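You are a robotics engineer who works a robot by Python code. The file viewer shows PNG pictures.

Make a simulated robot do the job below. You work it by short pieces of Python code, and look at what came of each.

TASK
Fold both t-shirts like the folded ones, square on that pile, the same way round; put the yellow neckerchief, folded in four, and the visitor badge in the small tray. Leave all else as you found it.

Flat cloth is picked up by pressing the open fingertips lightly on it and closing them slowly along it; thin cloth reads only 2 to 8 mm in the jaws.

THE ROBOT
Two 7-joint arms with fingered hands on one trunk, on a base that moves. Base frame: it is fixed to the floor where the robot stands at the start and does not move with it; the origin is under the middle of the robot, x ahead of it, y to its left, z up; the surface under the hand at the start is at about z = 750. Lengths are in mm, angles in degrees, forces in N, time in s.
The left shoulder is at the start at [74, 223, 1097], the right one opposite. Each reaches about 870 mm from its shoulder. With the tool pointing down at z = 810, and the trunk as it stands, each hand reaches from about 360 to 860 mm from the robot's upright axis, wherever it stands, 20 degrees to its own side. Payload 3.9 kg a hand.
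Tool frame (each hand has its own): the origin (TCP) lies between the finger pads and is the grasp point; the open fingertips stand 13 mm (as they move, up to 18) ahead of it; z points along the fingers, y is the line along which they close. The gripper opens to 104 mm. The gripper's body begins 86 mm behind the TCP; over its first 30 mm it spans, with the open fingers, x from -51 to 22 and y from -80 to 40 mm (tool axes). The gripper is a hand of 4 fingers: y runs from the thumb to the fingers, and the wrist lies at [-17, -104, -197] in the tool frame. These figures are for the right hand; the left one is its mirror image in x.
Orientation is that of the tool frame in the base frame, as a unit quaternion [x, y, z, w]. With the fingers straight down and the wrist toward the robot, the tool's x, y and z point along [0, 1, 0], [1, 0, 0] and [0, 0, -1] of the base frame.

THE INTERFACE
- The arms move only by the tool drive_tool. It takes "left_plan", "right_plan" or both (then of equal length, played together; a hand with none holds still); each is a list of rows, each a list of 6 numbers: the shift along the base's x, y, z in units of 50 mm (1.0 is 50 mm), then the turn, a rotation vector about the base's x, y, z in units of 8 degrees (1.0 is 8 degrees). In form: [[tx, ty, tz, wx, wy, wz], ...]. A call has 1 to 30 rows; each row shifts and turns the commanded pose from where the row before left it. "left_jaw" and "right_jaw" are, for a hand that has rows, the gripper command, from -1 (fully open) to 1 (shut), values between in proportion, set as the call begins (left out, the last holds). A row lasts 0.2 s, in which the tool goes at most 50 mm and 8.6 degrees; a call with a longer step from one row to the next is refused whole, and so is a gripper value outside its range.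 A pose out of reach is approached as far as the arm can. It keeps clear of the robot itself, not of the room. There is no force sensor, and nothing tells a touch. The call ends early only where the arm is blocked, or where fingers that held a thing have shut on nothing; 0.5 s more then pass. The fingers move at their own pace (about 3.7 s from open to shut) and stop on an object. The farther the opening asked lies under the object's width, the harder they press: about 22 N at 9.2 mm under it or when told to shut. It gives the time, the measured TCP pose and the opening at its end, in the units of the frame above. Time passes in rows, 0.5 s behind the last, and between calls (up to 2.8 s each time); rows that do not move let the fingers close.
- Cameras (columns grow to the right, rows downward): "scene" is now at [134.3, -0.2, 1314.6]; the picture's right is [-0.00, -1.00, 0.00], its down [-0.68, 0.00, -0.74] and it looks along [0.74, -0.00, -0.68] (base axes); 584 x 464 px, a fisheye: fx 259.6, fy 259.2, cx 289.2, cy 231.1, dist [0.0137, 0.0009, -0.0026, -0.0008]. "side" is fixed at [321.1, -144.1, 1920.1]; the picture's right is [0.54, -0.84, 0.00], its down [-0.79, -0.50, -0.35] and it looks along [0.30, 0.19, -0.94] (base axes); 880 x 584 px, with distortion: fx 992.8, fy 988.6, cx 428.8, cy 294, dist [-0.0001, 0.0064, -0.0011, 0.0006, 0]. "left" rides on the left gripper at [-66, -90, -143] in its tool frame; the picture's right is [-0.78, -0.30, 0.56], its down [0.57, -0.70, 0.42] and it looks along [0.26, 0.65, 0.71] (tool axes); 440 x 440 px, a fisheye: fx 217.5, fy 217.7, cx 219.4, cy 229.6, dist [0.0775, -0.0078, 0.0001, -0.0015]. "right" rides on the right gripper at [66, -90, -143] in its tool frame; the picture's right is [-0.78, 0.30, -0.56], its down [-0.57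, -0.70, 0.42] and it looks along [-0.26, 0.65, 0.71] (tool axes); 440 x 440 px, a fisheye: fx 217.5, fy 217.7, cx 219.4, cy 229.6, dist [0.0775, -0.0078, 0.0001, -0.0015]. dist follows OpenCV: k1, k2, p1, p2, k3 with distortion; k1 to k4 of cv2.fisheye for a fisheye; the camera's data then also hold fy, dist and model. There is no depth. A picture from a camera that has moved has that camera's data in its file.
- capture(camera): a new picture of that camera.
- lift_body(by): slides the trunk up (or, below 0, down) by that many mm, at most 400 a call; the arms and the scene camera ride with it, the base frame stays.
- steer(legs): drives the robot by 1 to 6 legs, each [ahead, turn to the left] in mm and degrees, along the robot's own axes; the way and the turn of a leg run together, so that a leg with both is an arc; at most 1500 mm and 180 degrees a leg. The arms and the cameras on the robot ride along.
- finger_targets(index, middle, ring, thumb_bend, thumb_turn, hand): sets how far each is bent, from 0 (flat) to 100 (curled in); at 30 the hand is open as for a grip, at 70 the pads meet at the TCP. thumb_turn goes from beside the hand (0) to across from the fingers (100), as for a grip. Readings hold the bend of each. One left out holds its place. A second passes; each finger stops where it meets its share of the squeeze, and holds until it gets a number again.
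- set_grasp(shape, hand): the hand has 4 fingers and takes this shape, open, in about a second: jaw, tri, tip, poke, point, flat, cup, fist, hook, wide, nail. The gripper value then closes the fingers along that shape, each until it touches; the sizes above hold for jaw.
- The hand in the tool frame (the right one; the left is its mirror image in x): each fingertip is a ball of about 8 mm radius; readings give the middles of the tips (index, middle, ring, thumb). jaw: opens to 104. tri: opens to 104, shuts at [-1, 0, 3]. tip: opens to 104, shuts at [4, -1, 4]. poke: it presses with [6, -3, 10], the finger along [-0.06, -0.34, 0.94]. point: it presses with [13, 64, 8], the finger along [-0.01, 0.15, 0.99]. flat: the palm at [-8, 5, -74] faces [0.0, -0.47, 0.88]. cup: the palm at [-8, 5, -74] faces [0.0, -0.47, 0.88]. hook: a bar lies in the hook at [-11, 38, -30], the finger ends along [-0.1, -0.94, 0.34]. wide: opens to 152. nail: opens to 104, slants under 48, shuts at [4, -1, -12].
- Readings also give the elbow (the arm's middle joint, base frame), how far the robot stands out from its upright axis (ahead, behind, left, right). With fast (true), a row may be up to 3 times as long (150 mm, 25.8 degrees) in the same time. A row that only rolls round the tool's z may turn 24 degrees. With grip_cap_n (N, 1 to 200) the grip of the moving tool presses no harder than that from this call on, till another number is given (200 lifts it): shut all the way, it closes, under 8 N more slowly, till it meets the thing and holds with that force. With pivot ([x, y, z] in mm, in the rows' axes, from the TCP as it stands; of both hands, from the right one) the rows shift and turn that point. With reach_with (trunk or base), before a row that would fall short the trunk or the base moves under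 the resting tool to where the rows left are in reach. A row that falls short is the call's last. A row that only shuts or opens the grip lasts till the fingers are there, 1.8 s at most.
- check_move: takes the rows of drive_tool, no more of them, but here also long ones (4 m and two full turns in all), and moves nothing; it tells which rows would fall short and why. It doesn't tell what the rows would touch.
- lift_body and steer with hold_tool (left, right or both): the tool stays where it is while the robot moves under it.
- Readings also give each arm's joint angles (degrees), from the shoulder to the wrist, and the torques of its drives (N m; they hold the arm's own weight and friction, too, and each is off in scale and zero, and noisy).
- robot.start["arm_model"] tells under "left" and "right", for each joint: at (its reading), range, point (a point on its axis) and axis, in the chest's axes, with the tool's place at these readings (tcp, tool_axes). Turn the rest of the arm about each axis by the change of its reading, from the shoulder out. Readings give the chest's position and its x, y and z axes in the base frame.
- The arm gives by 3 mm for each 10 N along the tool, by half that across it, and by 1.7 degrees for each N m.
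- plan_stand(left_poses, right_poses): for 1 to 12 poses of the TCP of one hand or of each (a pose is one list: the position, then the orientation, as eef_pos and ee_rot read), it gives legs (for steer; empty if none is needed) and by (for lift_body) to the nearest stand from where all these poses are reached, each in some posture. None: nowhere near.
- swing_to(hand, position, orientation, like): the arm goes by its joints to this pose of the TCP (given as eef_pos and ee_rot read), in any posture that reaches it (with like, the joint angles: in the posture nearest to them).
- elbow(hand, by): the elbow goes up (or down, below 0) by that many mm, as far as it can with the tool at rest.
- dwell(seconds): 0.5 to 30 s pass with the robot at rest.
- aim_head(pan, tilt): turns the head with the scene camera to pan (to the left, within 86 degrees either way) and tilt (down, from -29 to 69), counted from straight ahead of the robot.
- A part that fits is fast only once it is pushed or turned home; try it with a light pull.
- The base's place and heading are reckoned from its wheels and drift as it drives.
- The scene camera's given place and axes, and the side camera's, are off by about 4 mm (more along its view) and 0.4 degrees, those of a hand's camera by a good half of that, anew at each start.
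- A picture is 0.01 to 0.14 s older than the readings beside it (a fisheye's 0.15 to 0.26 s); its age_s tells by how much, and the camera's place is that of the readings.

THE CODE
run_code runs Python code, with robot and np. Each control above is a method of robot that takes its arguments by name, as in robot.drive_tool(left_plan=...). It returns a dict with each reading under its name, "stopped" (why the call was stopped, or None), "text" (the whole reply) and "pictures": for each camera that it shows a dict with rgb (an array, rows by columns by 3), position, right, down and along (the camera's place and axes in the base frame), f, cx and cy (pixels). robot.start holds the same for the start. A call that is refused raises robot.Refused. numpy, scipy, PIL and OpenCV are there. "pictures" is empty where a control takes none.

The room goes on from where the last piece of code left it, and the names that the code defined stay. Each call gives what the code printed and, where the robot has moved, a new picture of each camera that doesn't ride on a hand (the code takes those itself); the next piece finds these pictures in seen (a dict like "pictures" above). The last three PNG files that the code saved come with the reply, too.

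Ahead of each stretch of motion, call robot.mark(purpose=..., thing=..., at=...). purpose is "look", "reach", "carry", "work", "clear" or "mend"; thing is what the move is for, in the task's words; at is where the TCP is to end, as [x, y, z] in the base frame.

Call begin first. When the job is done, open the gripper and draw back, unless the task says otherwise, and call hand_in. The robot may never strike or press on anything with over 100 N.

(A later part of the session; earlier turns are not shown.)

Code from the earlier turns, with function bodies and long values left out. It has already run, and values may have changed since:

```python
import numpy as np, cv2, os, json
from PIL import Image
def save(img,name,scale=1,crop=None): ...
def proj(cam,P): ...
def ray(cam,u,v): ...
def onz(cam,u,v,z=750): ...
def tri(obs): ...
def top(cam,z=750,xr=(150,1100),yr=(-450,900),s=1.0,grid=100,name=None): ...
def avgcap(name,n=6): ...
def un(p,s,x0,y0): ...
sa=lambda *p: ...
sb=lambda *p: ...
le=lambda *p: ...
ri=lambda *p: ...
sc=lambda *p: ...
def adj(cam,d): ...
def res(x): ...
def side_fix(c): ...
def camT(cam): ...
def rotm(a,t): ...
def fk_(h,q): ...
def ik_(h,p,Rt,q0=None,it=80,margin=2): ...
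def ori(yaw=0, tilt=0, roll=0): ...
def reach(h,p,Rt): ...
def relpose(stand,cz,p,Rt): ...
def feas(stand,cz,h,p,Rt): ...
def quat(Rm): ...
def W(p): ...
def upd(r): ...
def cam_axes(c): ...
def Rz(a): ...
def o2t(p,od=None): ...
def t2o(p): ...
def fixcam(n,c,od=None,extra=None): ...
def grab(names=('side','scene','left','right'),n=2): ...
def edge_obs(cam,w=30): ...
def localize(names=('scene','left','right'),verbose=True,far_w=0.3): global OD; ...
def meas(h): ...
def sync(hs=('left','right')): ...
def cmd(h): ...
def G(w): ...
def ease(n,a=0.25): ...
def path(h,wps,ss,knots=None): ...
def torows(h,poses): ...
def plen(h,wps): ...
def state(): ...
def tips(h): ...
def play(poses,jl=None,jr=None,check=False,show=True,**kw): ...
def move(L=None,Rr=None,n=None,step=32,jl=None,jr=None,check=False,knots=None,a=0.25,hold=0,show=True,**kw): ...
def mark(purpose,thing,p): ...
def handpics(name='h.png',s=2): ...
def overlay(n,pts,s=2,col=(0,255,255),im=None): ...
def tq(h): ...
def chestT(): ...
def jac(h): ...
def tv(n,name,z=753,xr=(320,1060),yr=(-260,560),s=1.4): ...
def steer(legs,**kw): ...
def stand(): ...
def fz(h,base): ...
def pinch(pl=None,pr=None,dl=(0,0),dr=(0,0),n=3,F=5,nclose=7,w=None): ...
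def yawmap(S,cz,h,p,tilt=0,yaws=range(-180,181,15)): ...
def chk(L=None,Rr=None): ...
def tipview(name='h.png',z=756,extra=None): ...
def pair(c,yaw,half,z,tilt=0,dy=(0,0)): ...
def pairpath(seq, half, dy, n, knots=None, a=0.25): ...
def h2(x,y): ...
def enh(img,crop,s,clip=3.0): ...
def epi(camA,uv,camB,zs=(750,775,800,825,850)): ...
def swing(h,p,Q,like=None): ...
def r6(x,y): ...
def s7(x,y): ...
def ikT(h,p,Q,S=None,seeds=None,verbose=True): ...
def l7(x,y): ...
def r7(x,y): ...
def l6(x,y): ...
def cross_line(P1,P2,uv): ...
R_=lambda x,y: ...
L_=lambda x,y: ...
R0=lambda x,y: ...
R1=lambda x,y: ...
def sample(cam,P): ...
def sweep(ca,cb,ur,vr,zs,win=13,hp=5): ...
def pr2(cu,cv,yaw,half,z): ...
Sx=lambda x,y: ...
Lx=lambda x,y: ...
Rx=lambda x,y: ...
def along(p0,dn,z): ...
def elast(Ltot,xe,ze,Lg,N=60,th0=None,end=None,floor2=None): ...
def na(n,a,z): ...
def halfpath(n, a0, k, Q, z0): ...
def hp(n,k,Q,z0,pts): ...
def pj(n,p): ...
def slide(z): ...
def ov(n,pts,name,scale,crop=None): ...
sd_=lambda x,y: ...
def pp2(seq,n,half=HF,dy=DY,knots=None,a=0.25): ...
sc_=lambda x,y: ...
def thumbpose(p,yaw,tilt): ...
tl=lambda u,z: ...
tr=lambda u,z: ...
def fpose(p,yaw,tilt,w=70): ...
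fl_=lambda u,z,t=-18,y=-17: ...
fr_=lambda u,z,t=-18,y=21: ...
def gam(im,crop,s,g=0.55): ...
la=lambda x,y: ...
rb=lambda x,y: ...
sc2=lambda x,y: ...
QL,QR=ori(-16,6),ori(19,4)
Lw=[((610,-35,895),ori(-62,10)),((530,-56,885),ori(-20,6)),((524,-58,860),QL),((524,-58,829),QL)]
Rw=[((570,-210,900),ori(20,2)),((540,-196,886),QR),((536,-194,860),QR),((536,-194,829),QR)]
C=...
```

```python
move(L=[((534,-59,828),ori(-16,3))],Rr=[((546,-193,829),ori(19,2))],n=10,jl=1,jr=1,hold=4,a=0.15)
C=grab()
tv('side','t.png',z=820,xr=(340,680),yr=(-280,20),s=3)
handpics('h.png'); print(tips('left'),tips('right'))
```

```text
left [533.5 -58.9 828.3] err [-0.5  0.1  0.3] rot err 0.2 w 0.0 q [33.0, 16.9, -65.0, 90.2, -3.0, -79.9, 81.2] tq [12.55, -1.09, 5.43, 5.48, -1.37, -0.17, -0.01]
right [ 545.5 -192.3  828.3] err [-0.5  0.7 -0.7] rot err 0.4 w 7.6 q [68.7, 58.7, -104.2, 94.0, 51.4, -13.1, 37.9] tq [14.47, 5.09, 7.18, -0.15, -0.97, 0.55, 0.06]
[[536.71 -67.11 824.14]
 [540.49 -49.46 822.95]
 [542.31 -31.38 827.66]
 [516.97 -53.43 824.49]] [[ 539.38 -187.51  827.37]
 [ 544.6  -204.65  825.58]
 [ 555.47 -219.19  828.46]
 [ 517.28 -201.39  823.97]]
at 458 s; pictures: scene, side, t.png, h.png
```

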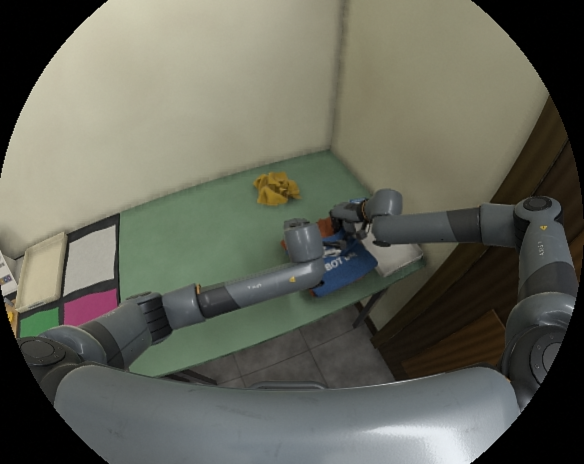

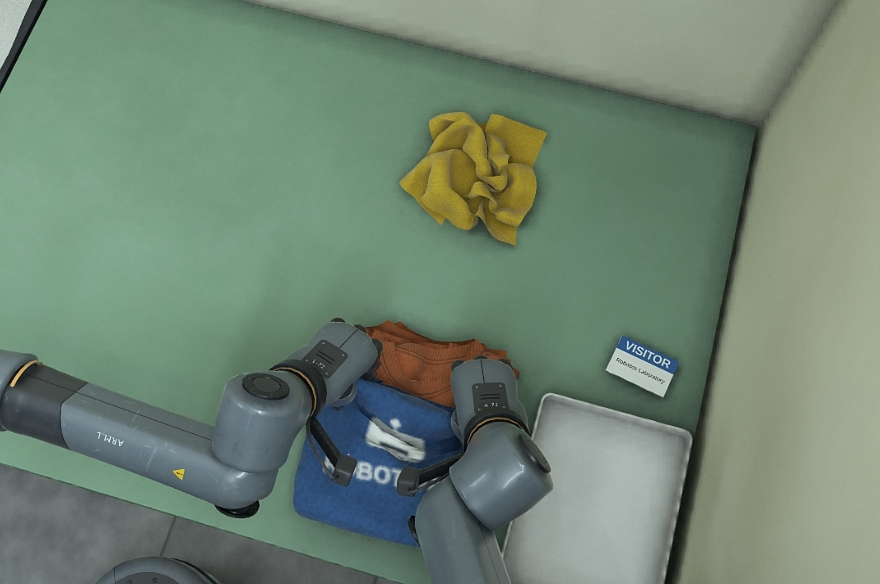

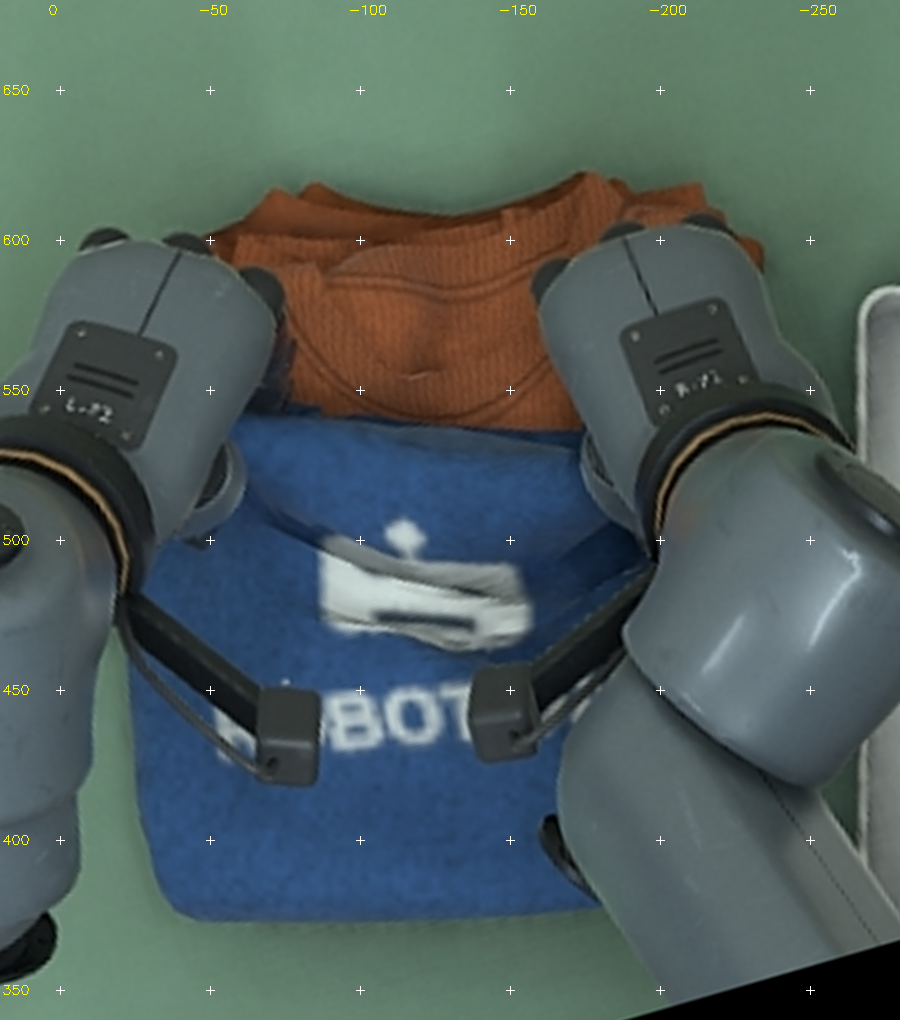

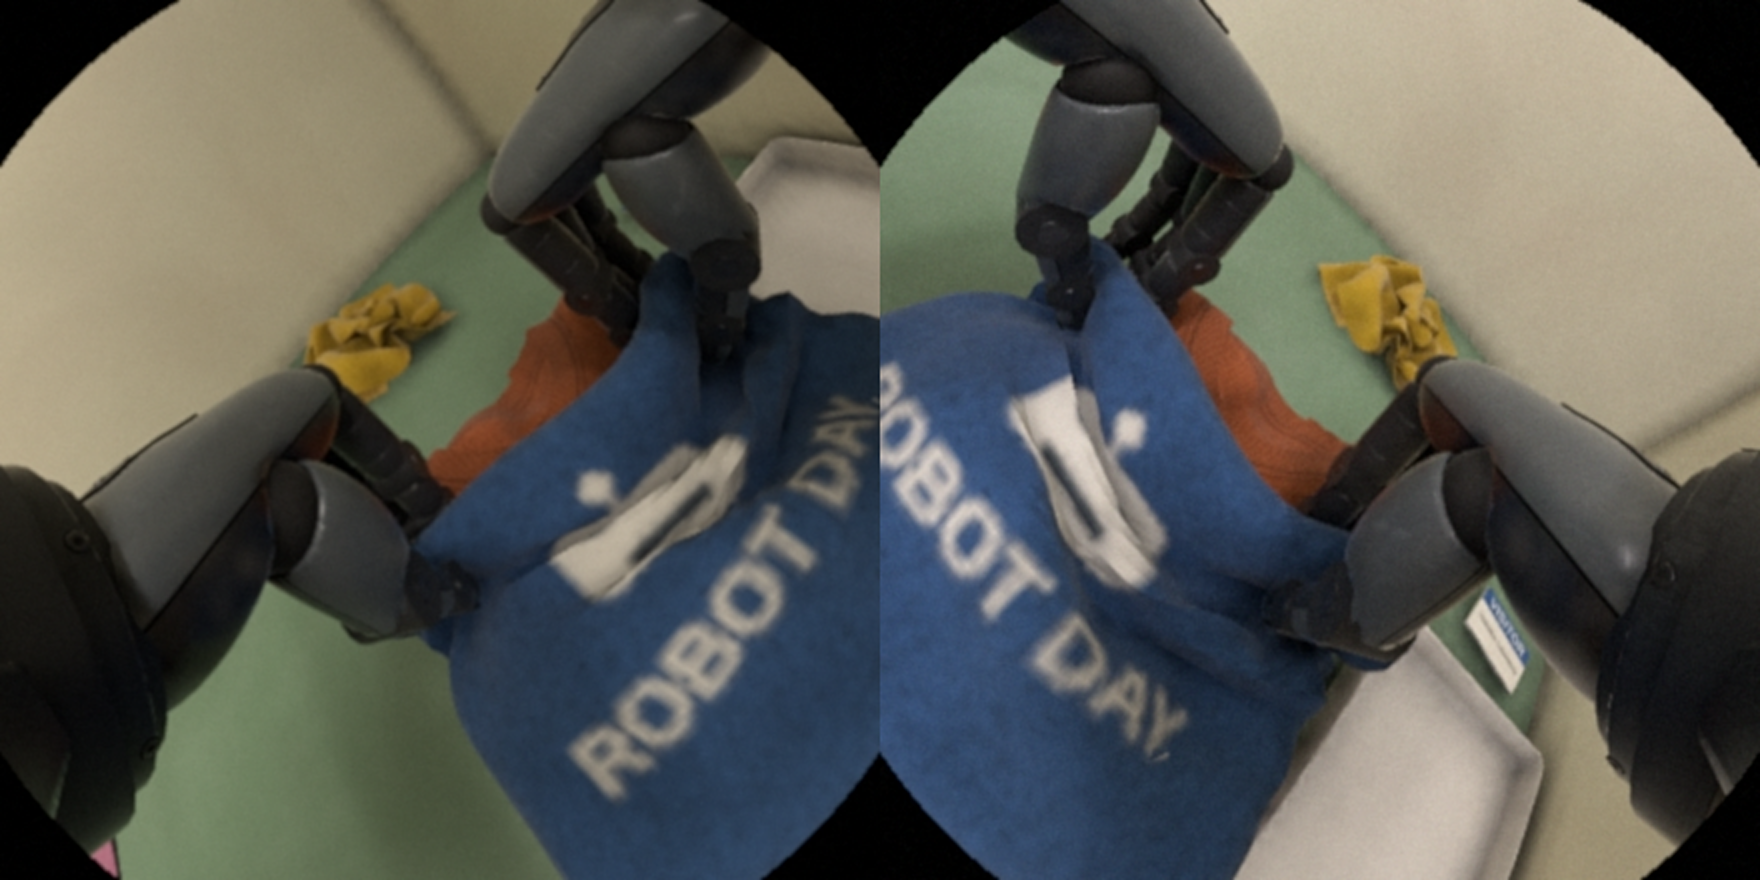

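```python
move(L=[((532,-59,850),None),((545,-59,866),None),((575,-59,868),None)],Rr=[((545,-193,851),None),((558,-193,867),None),((588,-193,869),None)],n=7)
C=grab()
tv('side','t.png',z=820,xr=(340,680),yr=(-280,20),s=3)
handpics('h.png')
```

```text
left [574.9 -59.2 868.1] err [-0.1 -0.2  0.1] rot err 0.2 w 0.0 q [37.1, 18.4, -60.2, 90.6, 2.1, -80.8, 76.3] tq [13.93, 0.28, 6.03, 5.87, -1.5, -0.11, 0.03]
right [ 587.6 -193.3  868.3] err [-0.4 -0.3 -0.7] rot err 0.4 w 1.8 q [81.9, 53.9, -113.0, 90.3, 69.6, -11.1, 30.4] tq [16.17, 5.46, 7.1, -0.68, -1.0, 0.41, 0.05]
at 461 s; pictures: scene, side, t.png, h.png
```

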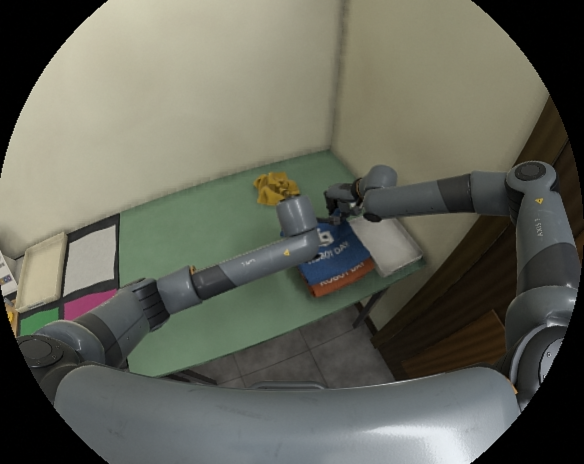

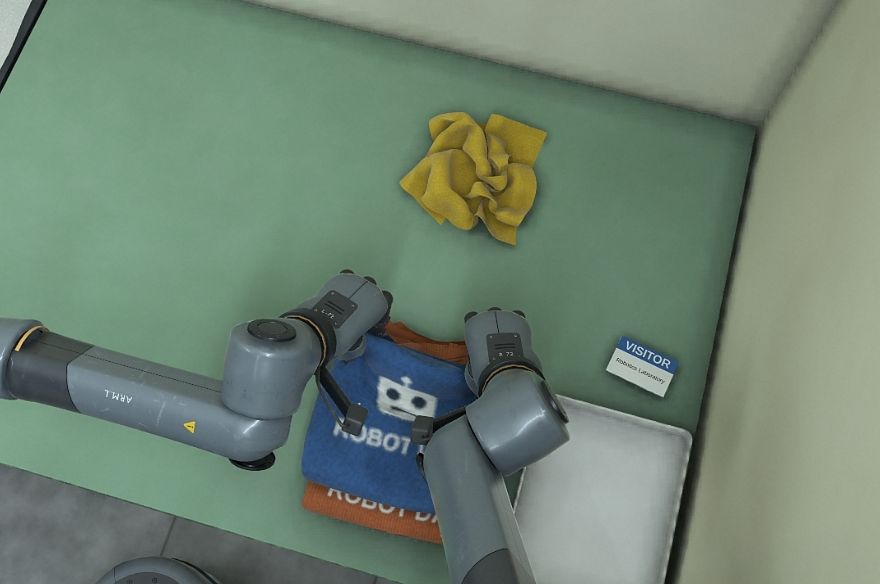

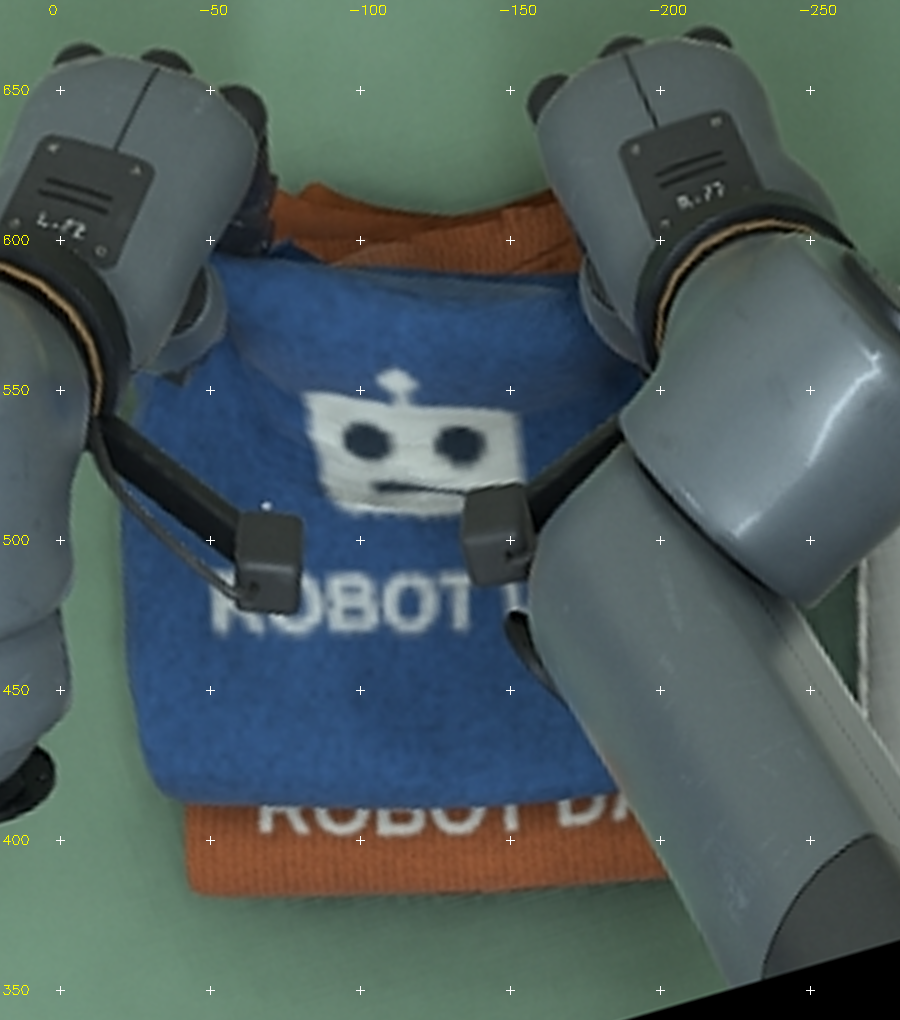

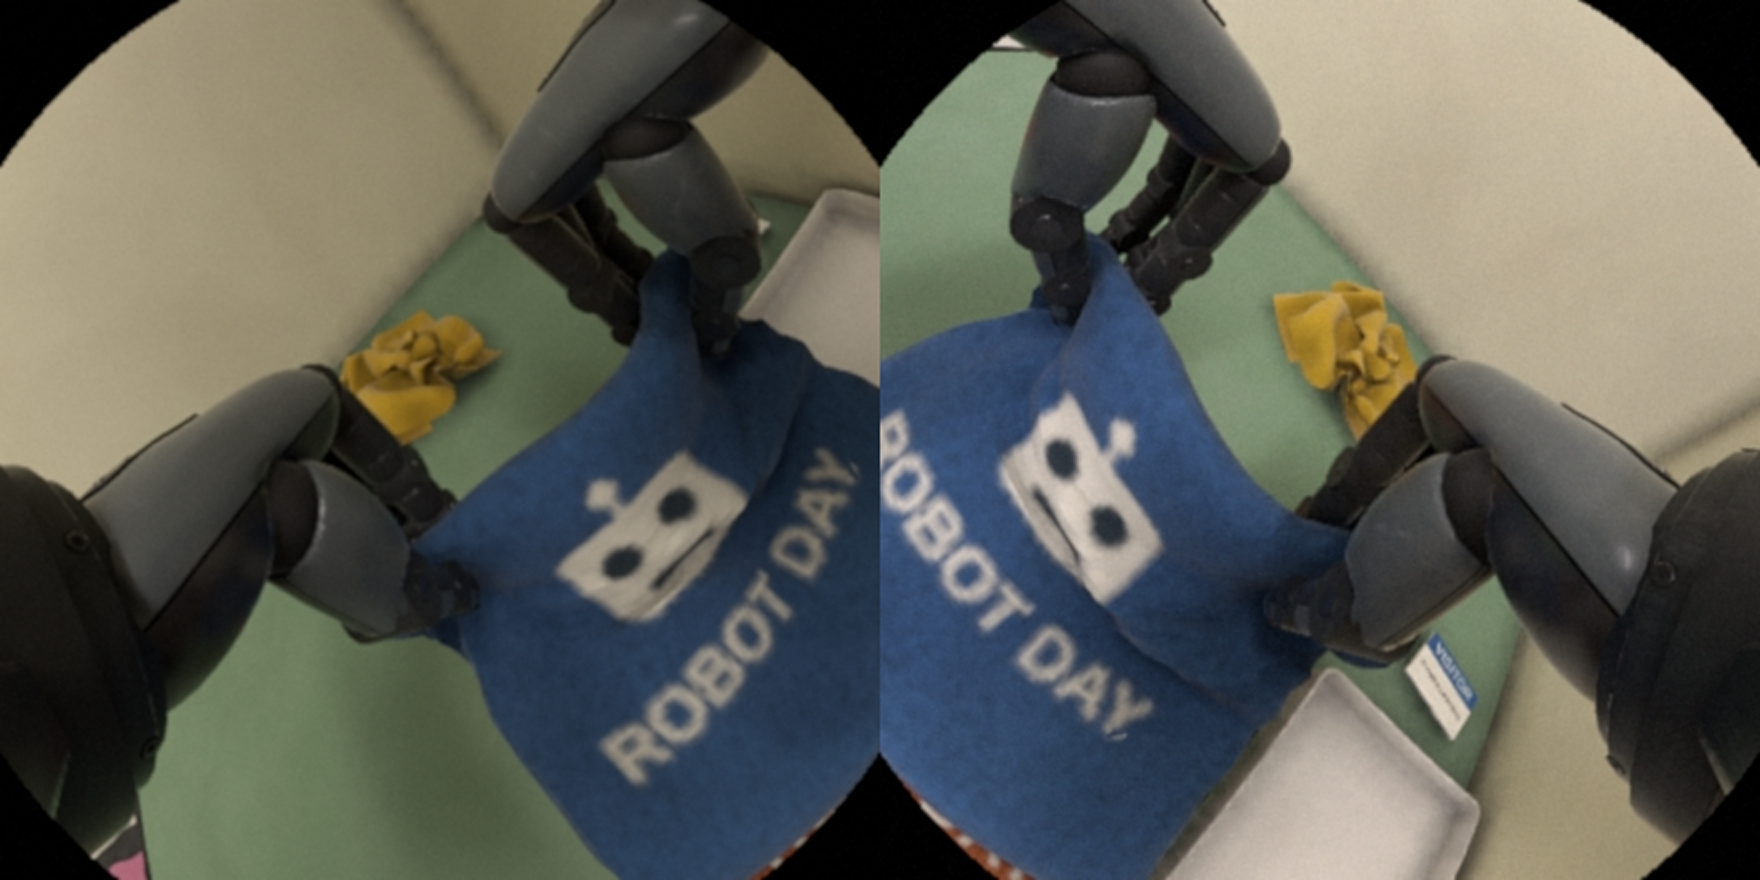

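```python
move(L=[((597,-61,860),ori(-16,8)),((607,-62,838),ori(-16,10))],Rr=[((611,-194,860),ori(19,8)),((621,-195,836),ori(19,10))],n=6)
move(L=[((609,-62,839),None)],Rr=[((623,-195,837),None)],n=8,jl=G(50),jr=G(50),hold=6)
C=grab()
tv('side','t.png',z=820,xr=(360,700),yr=(-280,20),s=3)
handpics('h.png'); print(tips('left'),tips('right'))
```

```text
left [606.4 -62.6 838.6] err [-0.6 -0.6  0.6] rot err 0.2 w 0.0 q [36.7, 18.1, -62.9, 82.2, -5.7, -71.2, 81.2] tq [13.97, 0.42, 5.79, 5.67, -1.41, -0.06, 0.02]
right [ 620.4 -195.1  835.8] err [-0.6 -0.1 -0.2] rot err 0.5 w 1.8 q [69.7, 48.9, -103.7, 78.9, 60.1, -4.2, 31.2] tq [16.0, 6.05, 7.22, 0.03, -0.89, 0.39, -0.06]
left [609.4 -62.  839. ] err [0.4 0.  0. ] rot err 0.2 w 50.0 q [36.9, 18.1, -62.7, 82.0, -5.5, -71.0, 81.0] tq [14.64, -0.53, 5.64, 5.7, -1.39, 0.16, 0.04]
right [ 622.4 -195.   836.3] err [-0.6  0.  -0.7] rot err 0.5 w 50.0 q [70.4, 48.5, -104.6, 78.5, 60.9, -3.8, 31.2] tq [16.95, 4.91, 7.18, 0.09, -0.82, 0.76, -0.01]
[[638.57 -80.21 840.25]
 [644.61 -60.72 840.55]
 [649.3  -39.7  844.92]
 [578.14 -53.79 830.27]] [[ 649.93 -175.7   837.51]
 [ 657.64 -194.5   838.57]
 [ 663.53 -214.47  840.69]
 [ 591.79 -206.73  827.48]]
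at 470 s; pictures: scene, side, t.png, h.png
```

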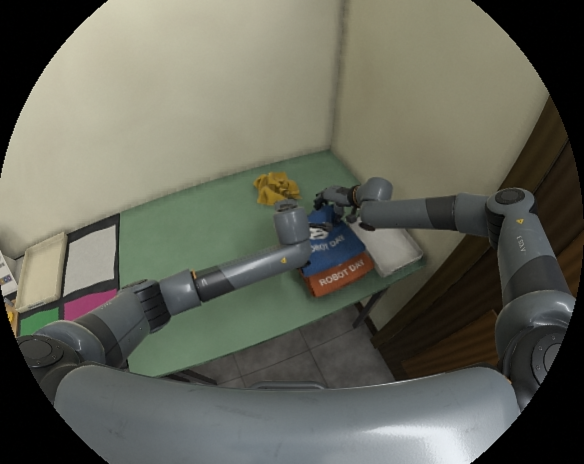

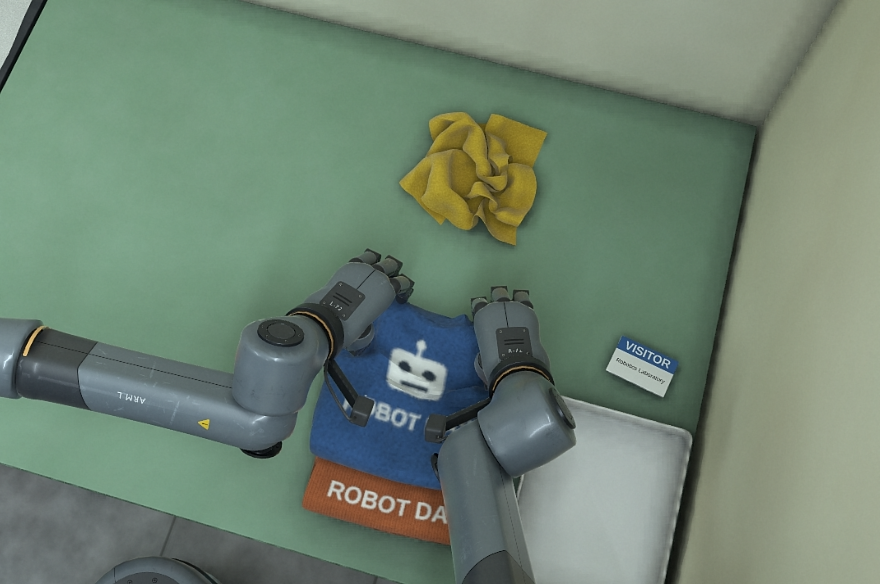

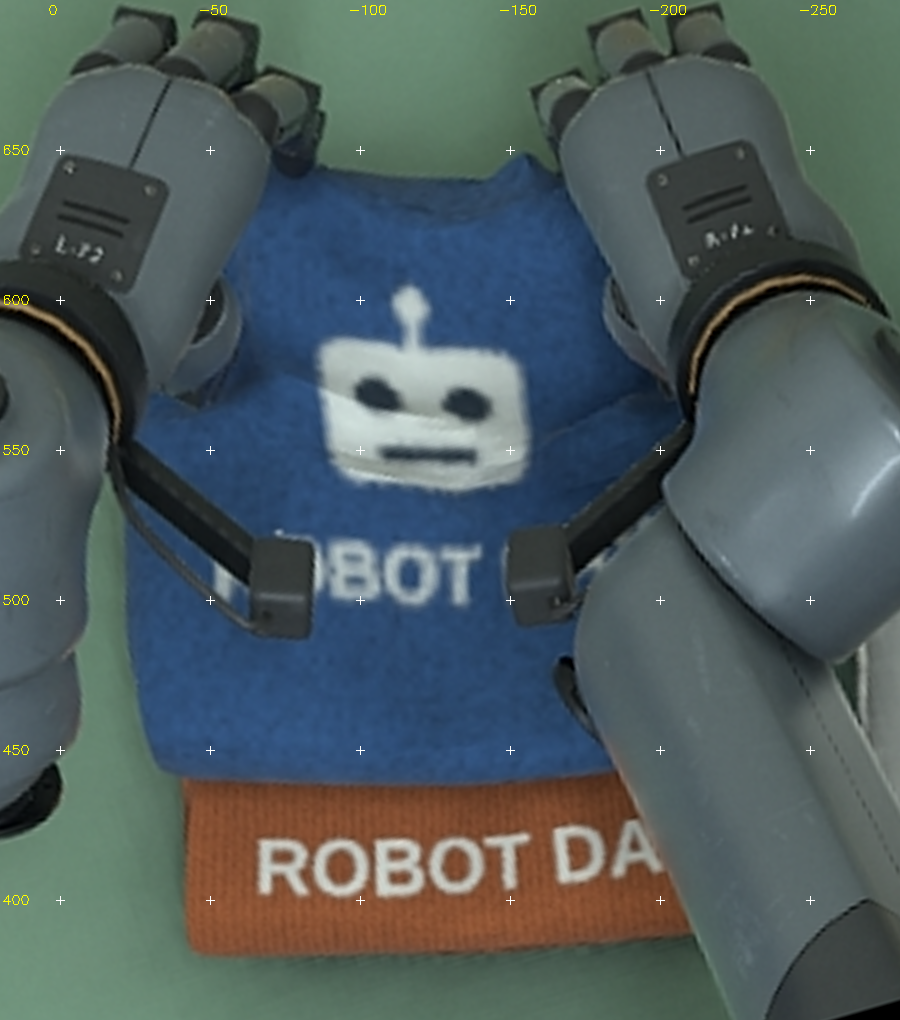

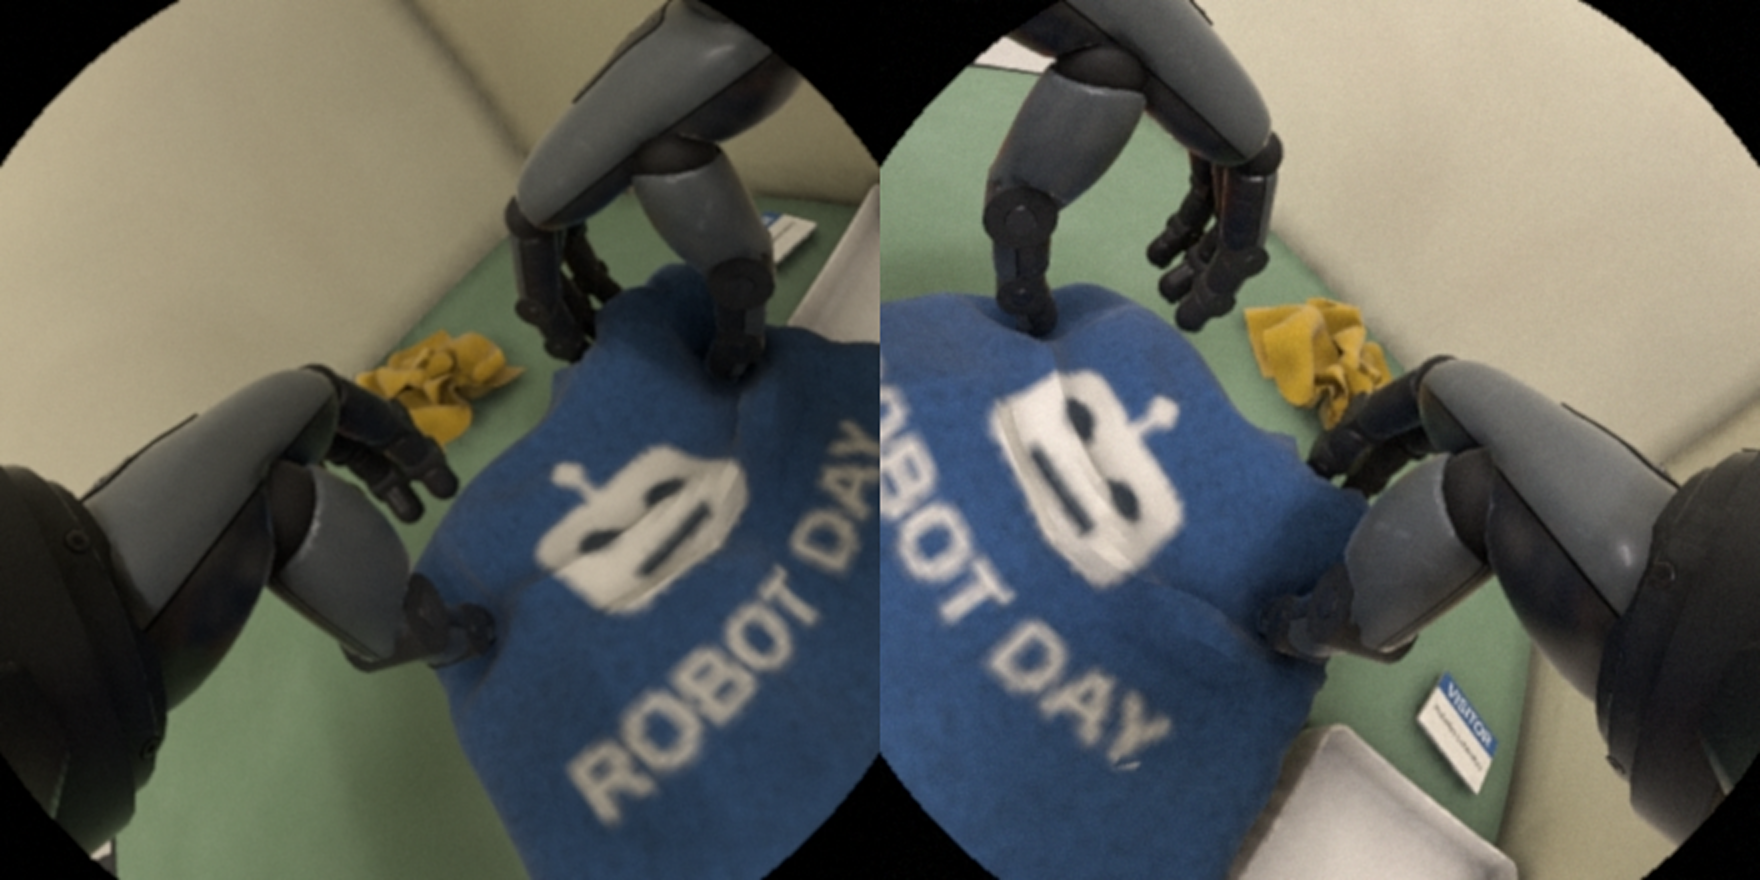

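```python
mark('mend','blue t-shirt',(452,-130,822))
QL,QR=ori(-16,4),ori(18,4)
Lw=[((611,-62,868),ori(-16,9)),((585,-62,892),ori(-16,7)),((490,-63,888),QL),((449,-63,858),QL)]
Rw=[((628,-195,868),ori(19,9)),((600,-195,894),ori(19,7)),((500,-197,890),QR),((460,-198,860),QR)]
if chk(Lw+[((449,-63,820),QL),((390,-63,870),ori(-16,0))],Rw+[((460,-198,820),QR),((400,-198,870),ori(18,0))]):
    move(L=Lw[:2],Rr=Rw[:2],n=4)
    move(L=Lw[2:],Rr=Rw[2:],n=7,jl=G(36),jr=G(36))
    C=grab()
    tv('side','t.png',z=820,xr=(360,700),yr=(-280,20),s=3)
    handpics('h.png'); print(tips('left'),tips('right'))
```

```text
every row is in reach
left [585.8 -61.5 891.8] err [ 0.8  0.5 -0.2] rot err 0.2 w 50.0 q [37.9, 19.2, -59.7, 92.5, -0.3, -81.3, 76.6] tq [14.98, -1.03, 6.04, 5.64, -1.34, 0.27, 0.01]
right [ 601.4 -195.1  893.1] err [ 1.4 -0.1 -0.9] rot err 0.5 w 50.0 q [80.4, 56.8, -109.7, 91.4, 64.1, -8.3, 33.3] tq [17.08, 4.58, 7.3, -0.46, -0.77, 0.82, 0.02]
left [448.4 -63.1 858.7] err [-0.6 -0.1  0.7] rot err 0.2 w 37.4 q [29.2, 13.9, -70.2, 100.7, -9.5, -91.9, 84.6] tq [10.8, -2.94, 4.97, 6.62, -1.35, 0.1, 0.0]
right [ 460.1 -197.7  859.2] err [ 0.1  0.3 -0.8] rot err 0.6 w 36.4 q [57.0, 76.8, -95.1, 113.4, 33.3, -15.6, 46.0] tq [11.6, 6.59, 7.31, 2.38, -0.86, 0.5, 0.08]
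[[470.6  -78.97 856.49]
 [475.66 -58.99 856.8 ]
 [481.31 -39.71 860.57]
 [422.81 -55.75 853.71]] [[ 482.68 -181.46  856.84]
 [ 488.24 -199.74  856.7 ]
 [ 495.38 -219.06  860.16]
 [ 434.21 -206.42  854.65]]
at 473 s; pictures: scene, side, t.png, h.png
```

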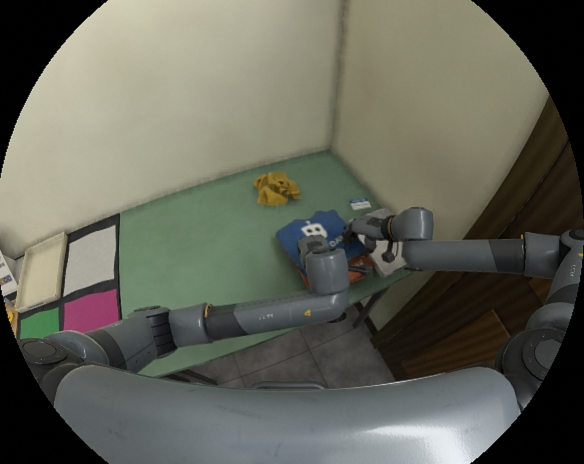

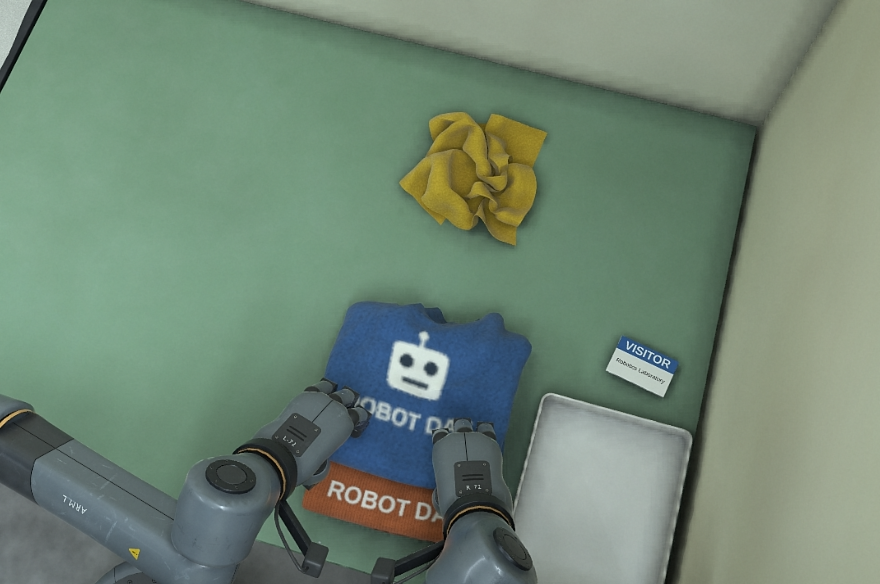

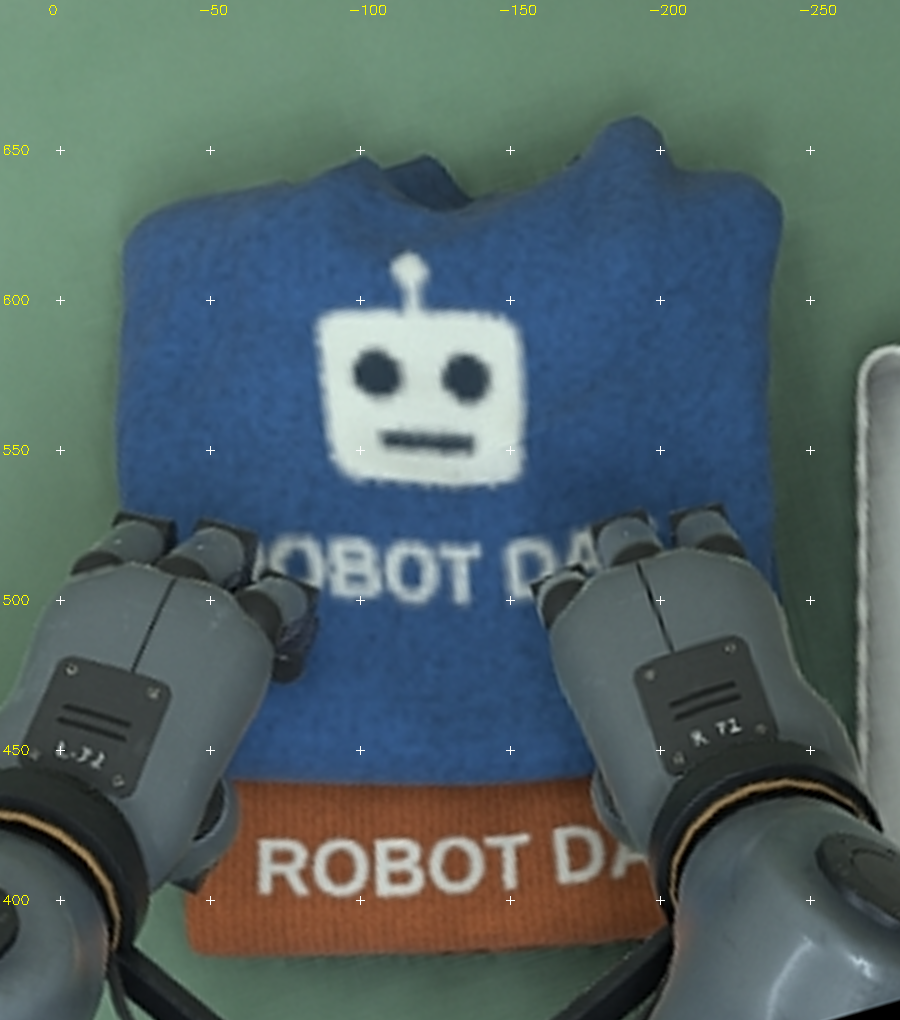

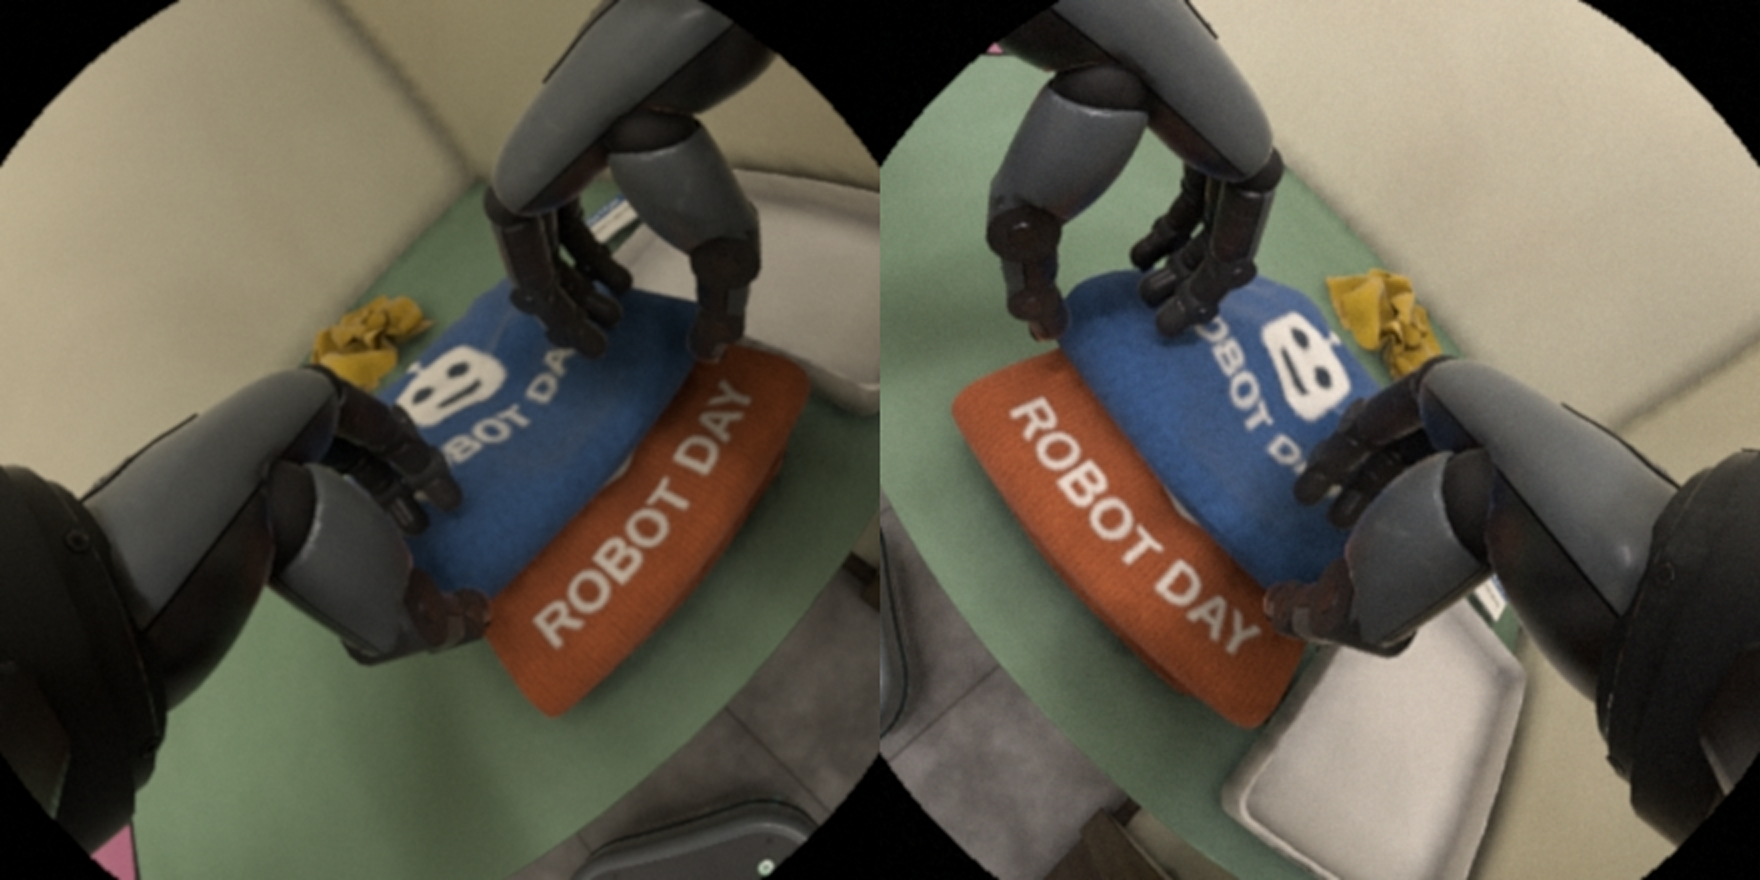

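```python
def tvp(u,v,z=820,n='side'):
    return np.array(proj(C[n],np.array([u,v,z],float))).ravel()
def t3(x,y,x0=700,y0=20,s=3): return (x0-y/s, y0-x/s)
def T3(l,r,sxy):
    s=tvp(*t3(*sxy)); o=[]
    if l: o.append(np.round(tri([(C['left'],*h2(*l)),(C['side'],*s)])[0],1))
    if r: o.append(np.round(tri([(C['right'],*h2(*r)),(C['side'],*s)])[0],1))
    if l and r: o.append(np.round(tri([(C['right'],*h2(*r)),(C['left'],*h2(*l))])[0],1))
    return o
print('or O1',T3((583,594),(1048,448),(326,868)))
print('or O2',T3((646,528),(1107,518),(454,866)))
print('or D',T3((697,458),(1183,585),(578,856)))
print('bl O2',T3((494,431),(1251,407),(410,572)))
print('bl mouth',T3((456,407),(1278,369),(428,441)))
for n,uv in (('left',(560,541)),('left',(690,380)),('right',(1100,410)),('right',(1240,560))):
    print(n,[np.round(onz(C[n],*h2(*uv),z)) for z in (803,810)])
```

```text
or O1 [array([410.1, -88.4, 825.9]), array([414.3, -90.3, 812.9]), array([424.2, -85.3, 794.1])]
or O2 [array([ 413.9, -128.7,  812.5]), array([ 410.7, -135.1,  831.3]), array([ 427. , -130.3,  789.6])]
or D [array([ 418.7, -170.3,  807.3]), array([ 410.3, -175.2,  849.1]), array([ 437.9, -180.2,  777.6])]
bl O2 [array([ 506.8, -116.5,  833.1]), array([ 506.3, -126. ,  838. ]), array([ 566.7, -120.5,  777.6])]
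bl mouth [array([ 552.4, -117.8,  826.7]), array([ 548.9, -122.9,  834.9]), array([ 581. , -114.1,  807.5])]
left [array([449., -96., 803.]), array([445., -96., 810.])]
left [array([ 454., -207.,  803.]), array([ 450., -203.,  810.])]
right [array([456., -84., 803.]), array([452., -87., 810.])]
right [array([ 463., -190.,  803.]), array([ 459., -189.,  810.])]
at 473 s; pictures: none, as the robot has not moved
```

```python
QL,QR=ori(-16,8),ori(18,8)
move(L=[((451,-65,826),QL)],Rr=[((464,-196,828),QR)],n=5,jl=G(29),jr=G(29))
C=grab()
handpics('h.png'); print(tips('left'),tips('right'))
```

```text
left [450.7 -64.8 826.6] err [-0.3  0.2  0.6] rot err 0.1 w 28.8 q [28.7, 14.4, -74.4, 95.6, -14.4, -86.8, 90.1] tq [9.7, -2.79, 4.55, 6.15, -1.29, 0.1, 0.04]
right [ 463.4 -195.9  827.7] err [-0.6  0.1 -0.3] rot err 0.9 w 29.2 q [44.5, 72.6, -86.0, 107.4, 22.8, -12.0, 49.4] tq [10.21, 6.72, 7.29, 3.09, -0.9, 0.46, 0.11]
[[469.03 -79.27 825.32]
 [475.44 -60.09 826.12]
 [480.87 -41.25 830.03]
 [428.93 -58.15 820.46]] [[ 481.24 -179.32  825.94]
 [ 489.23 -199.42  826.58]
 [ 494.44 -217.8   830.28]
 [ 441.86 -203.09  821.29]]
at 475 s; pictures: scene, side, h.png
```

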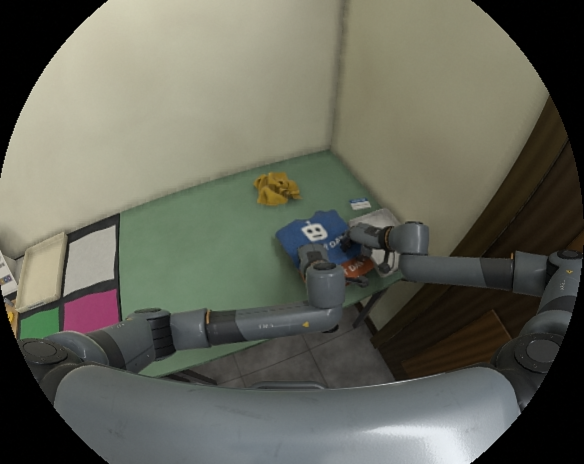

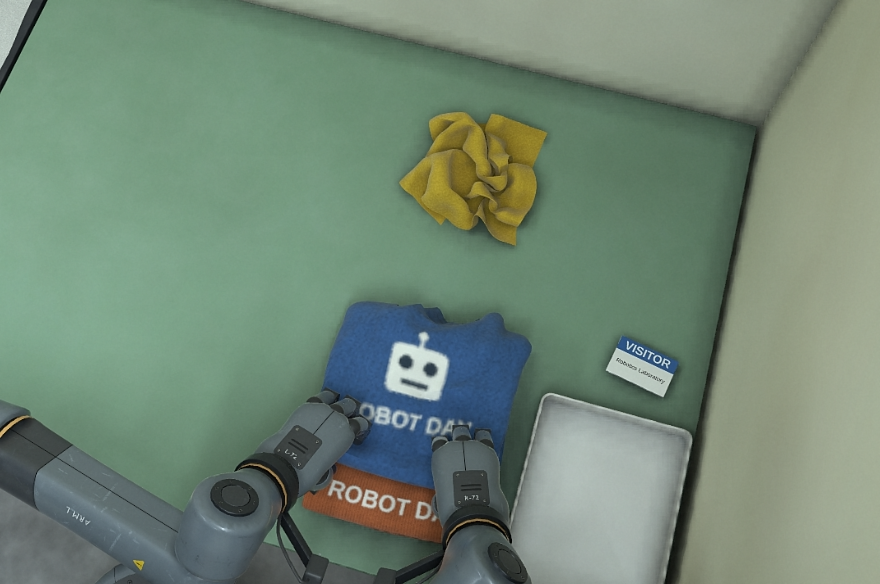

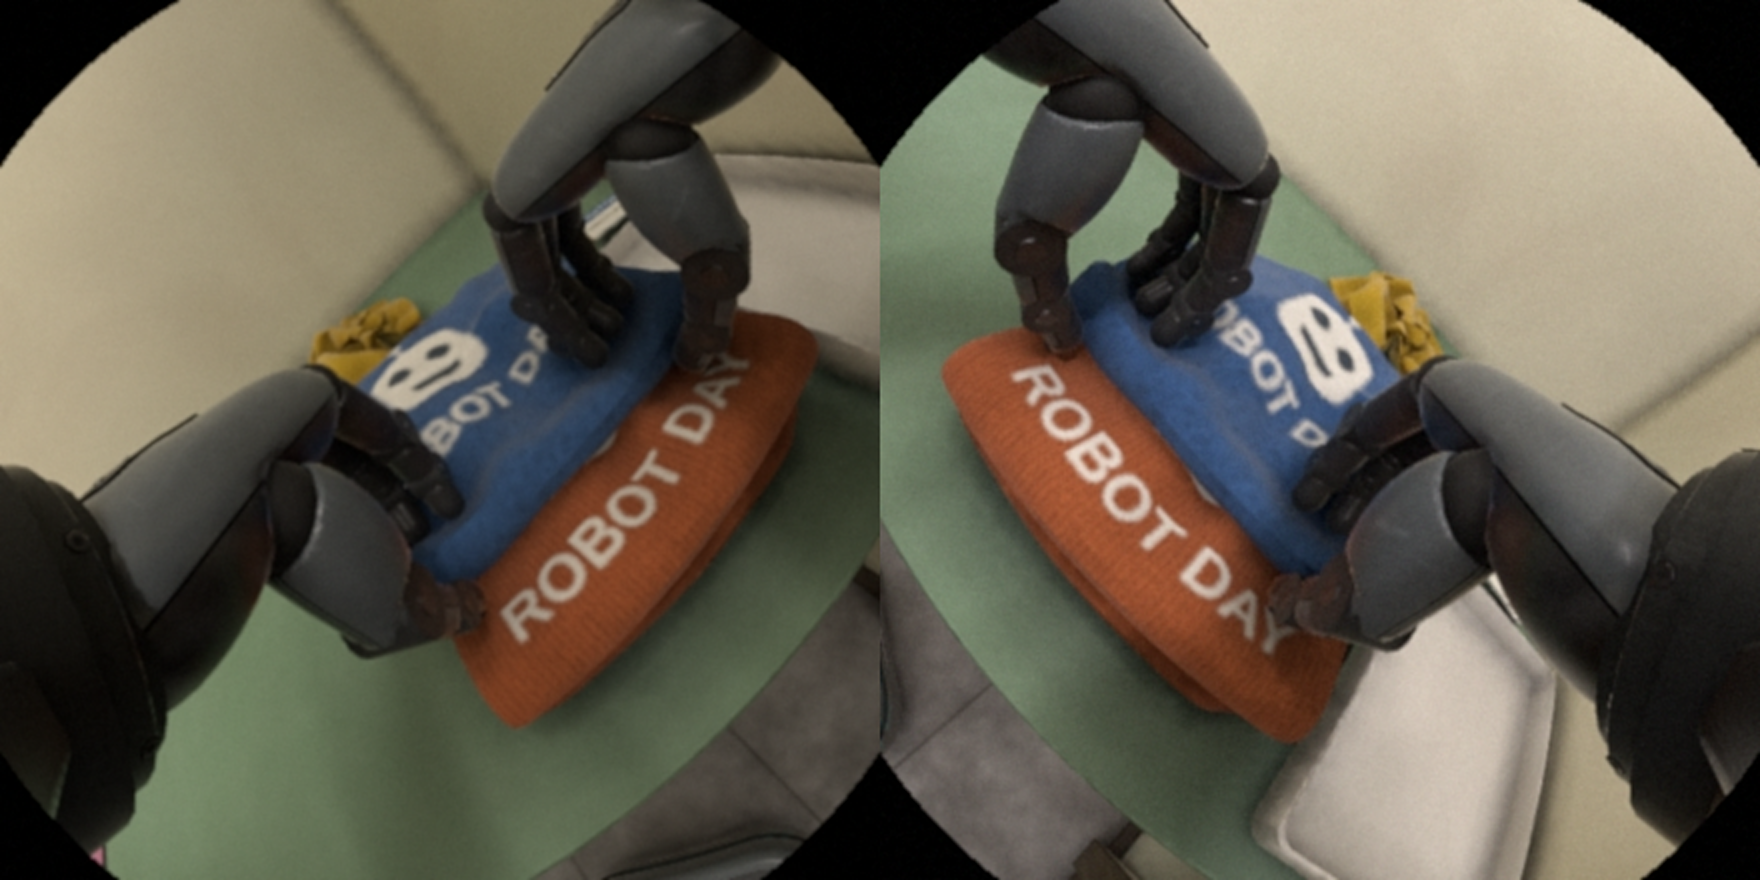

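```python
move(L=[((447,-65,825),QL)],Rr=[((460,-196,826),QR)],n=5,jl=1,jr=1,hold=3)
move(L=[((444,-65,860),ori(-16,5))],Rr=[((457,-196,861),ori(18,5))],n=4)
C=grab()
tv('side','t.png',z=820,xr=(360,700),yr=(-280,20),s=3)
handpics('h.png')
```

```text
left [447.3 -64.7 826.4] err [0.3 0.3 1.4] rot err 0.1 w 0.0 q [28.4, 14.2, -74.6, 95.7, -14.7, -87.1, 90.2] tq [9.33, -2.97, 3.84, 6.13, -0.91, -0.13, -0.04]
right [ 460.6 -196.   826.1] err [ 0.6 -0.   0.1] rot err 0.9 w 0.0 q [43.7, 72.8, -85.4, 107.6, 22.1, -12.0, 49.5] tq [9.32, 6.98, 5.53, 2.22, -0.68, 0.09, 0.04]
left [443.7 -65.  860.6] err [-0.3 -0.   0.6] rot err 0.2 w 0.0 q [29.9, 13.8, -71.4, 100.9, -9.9, -92.7, 86.0] tq [10.83, -3.78, 4.74, 6.32, -1.36, -0.14, -0.03]
right [ 456.4 -196.5  859.9] err [-0.6 -0.5 -1.1] rot err 0.6 w 0.0 q [53.9, 77.6, -92.5, 114.0, 30.8, -15.0, 46.9] tq [11.23, 6.34, 6.95, 2.07, -0.88, 0.55, 0.03]
at 480 s; pictures: scene, side, t.png, h.png
```

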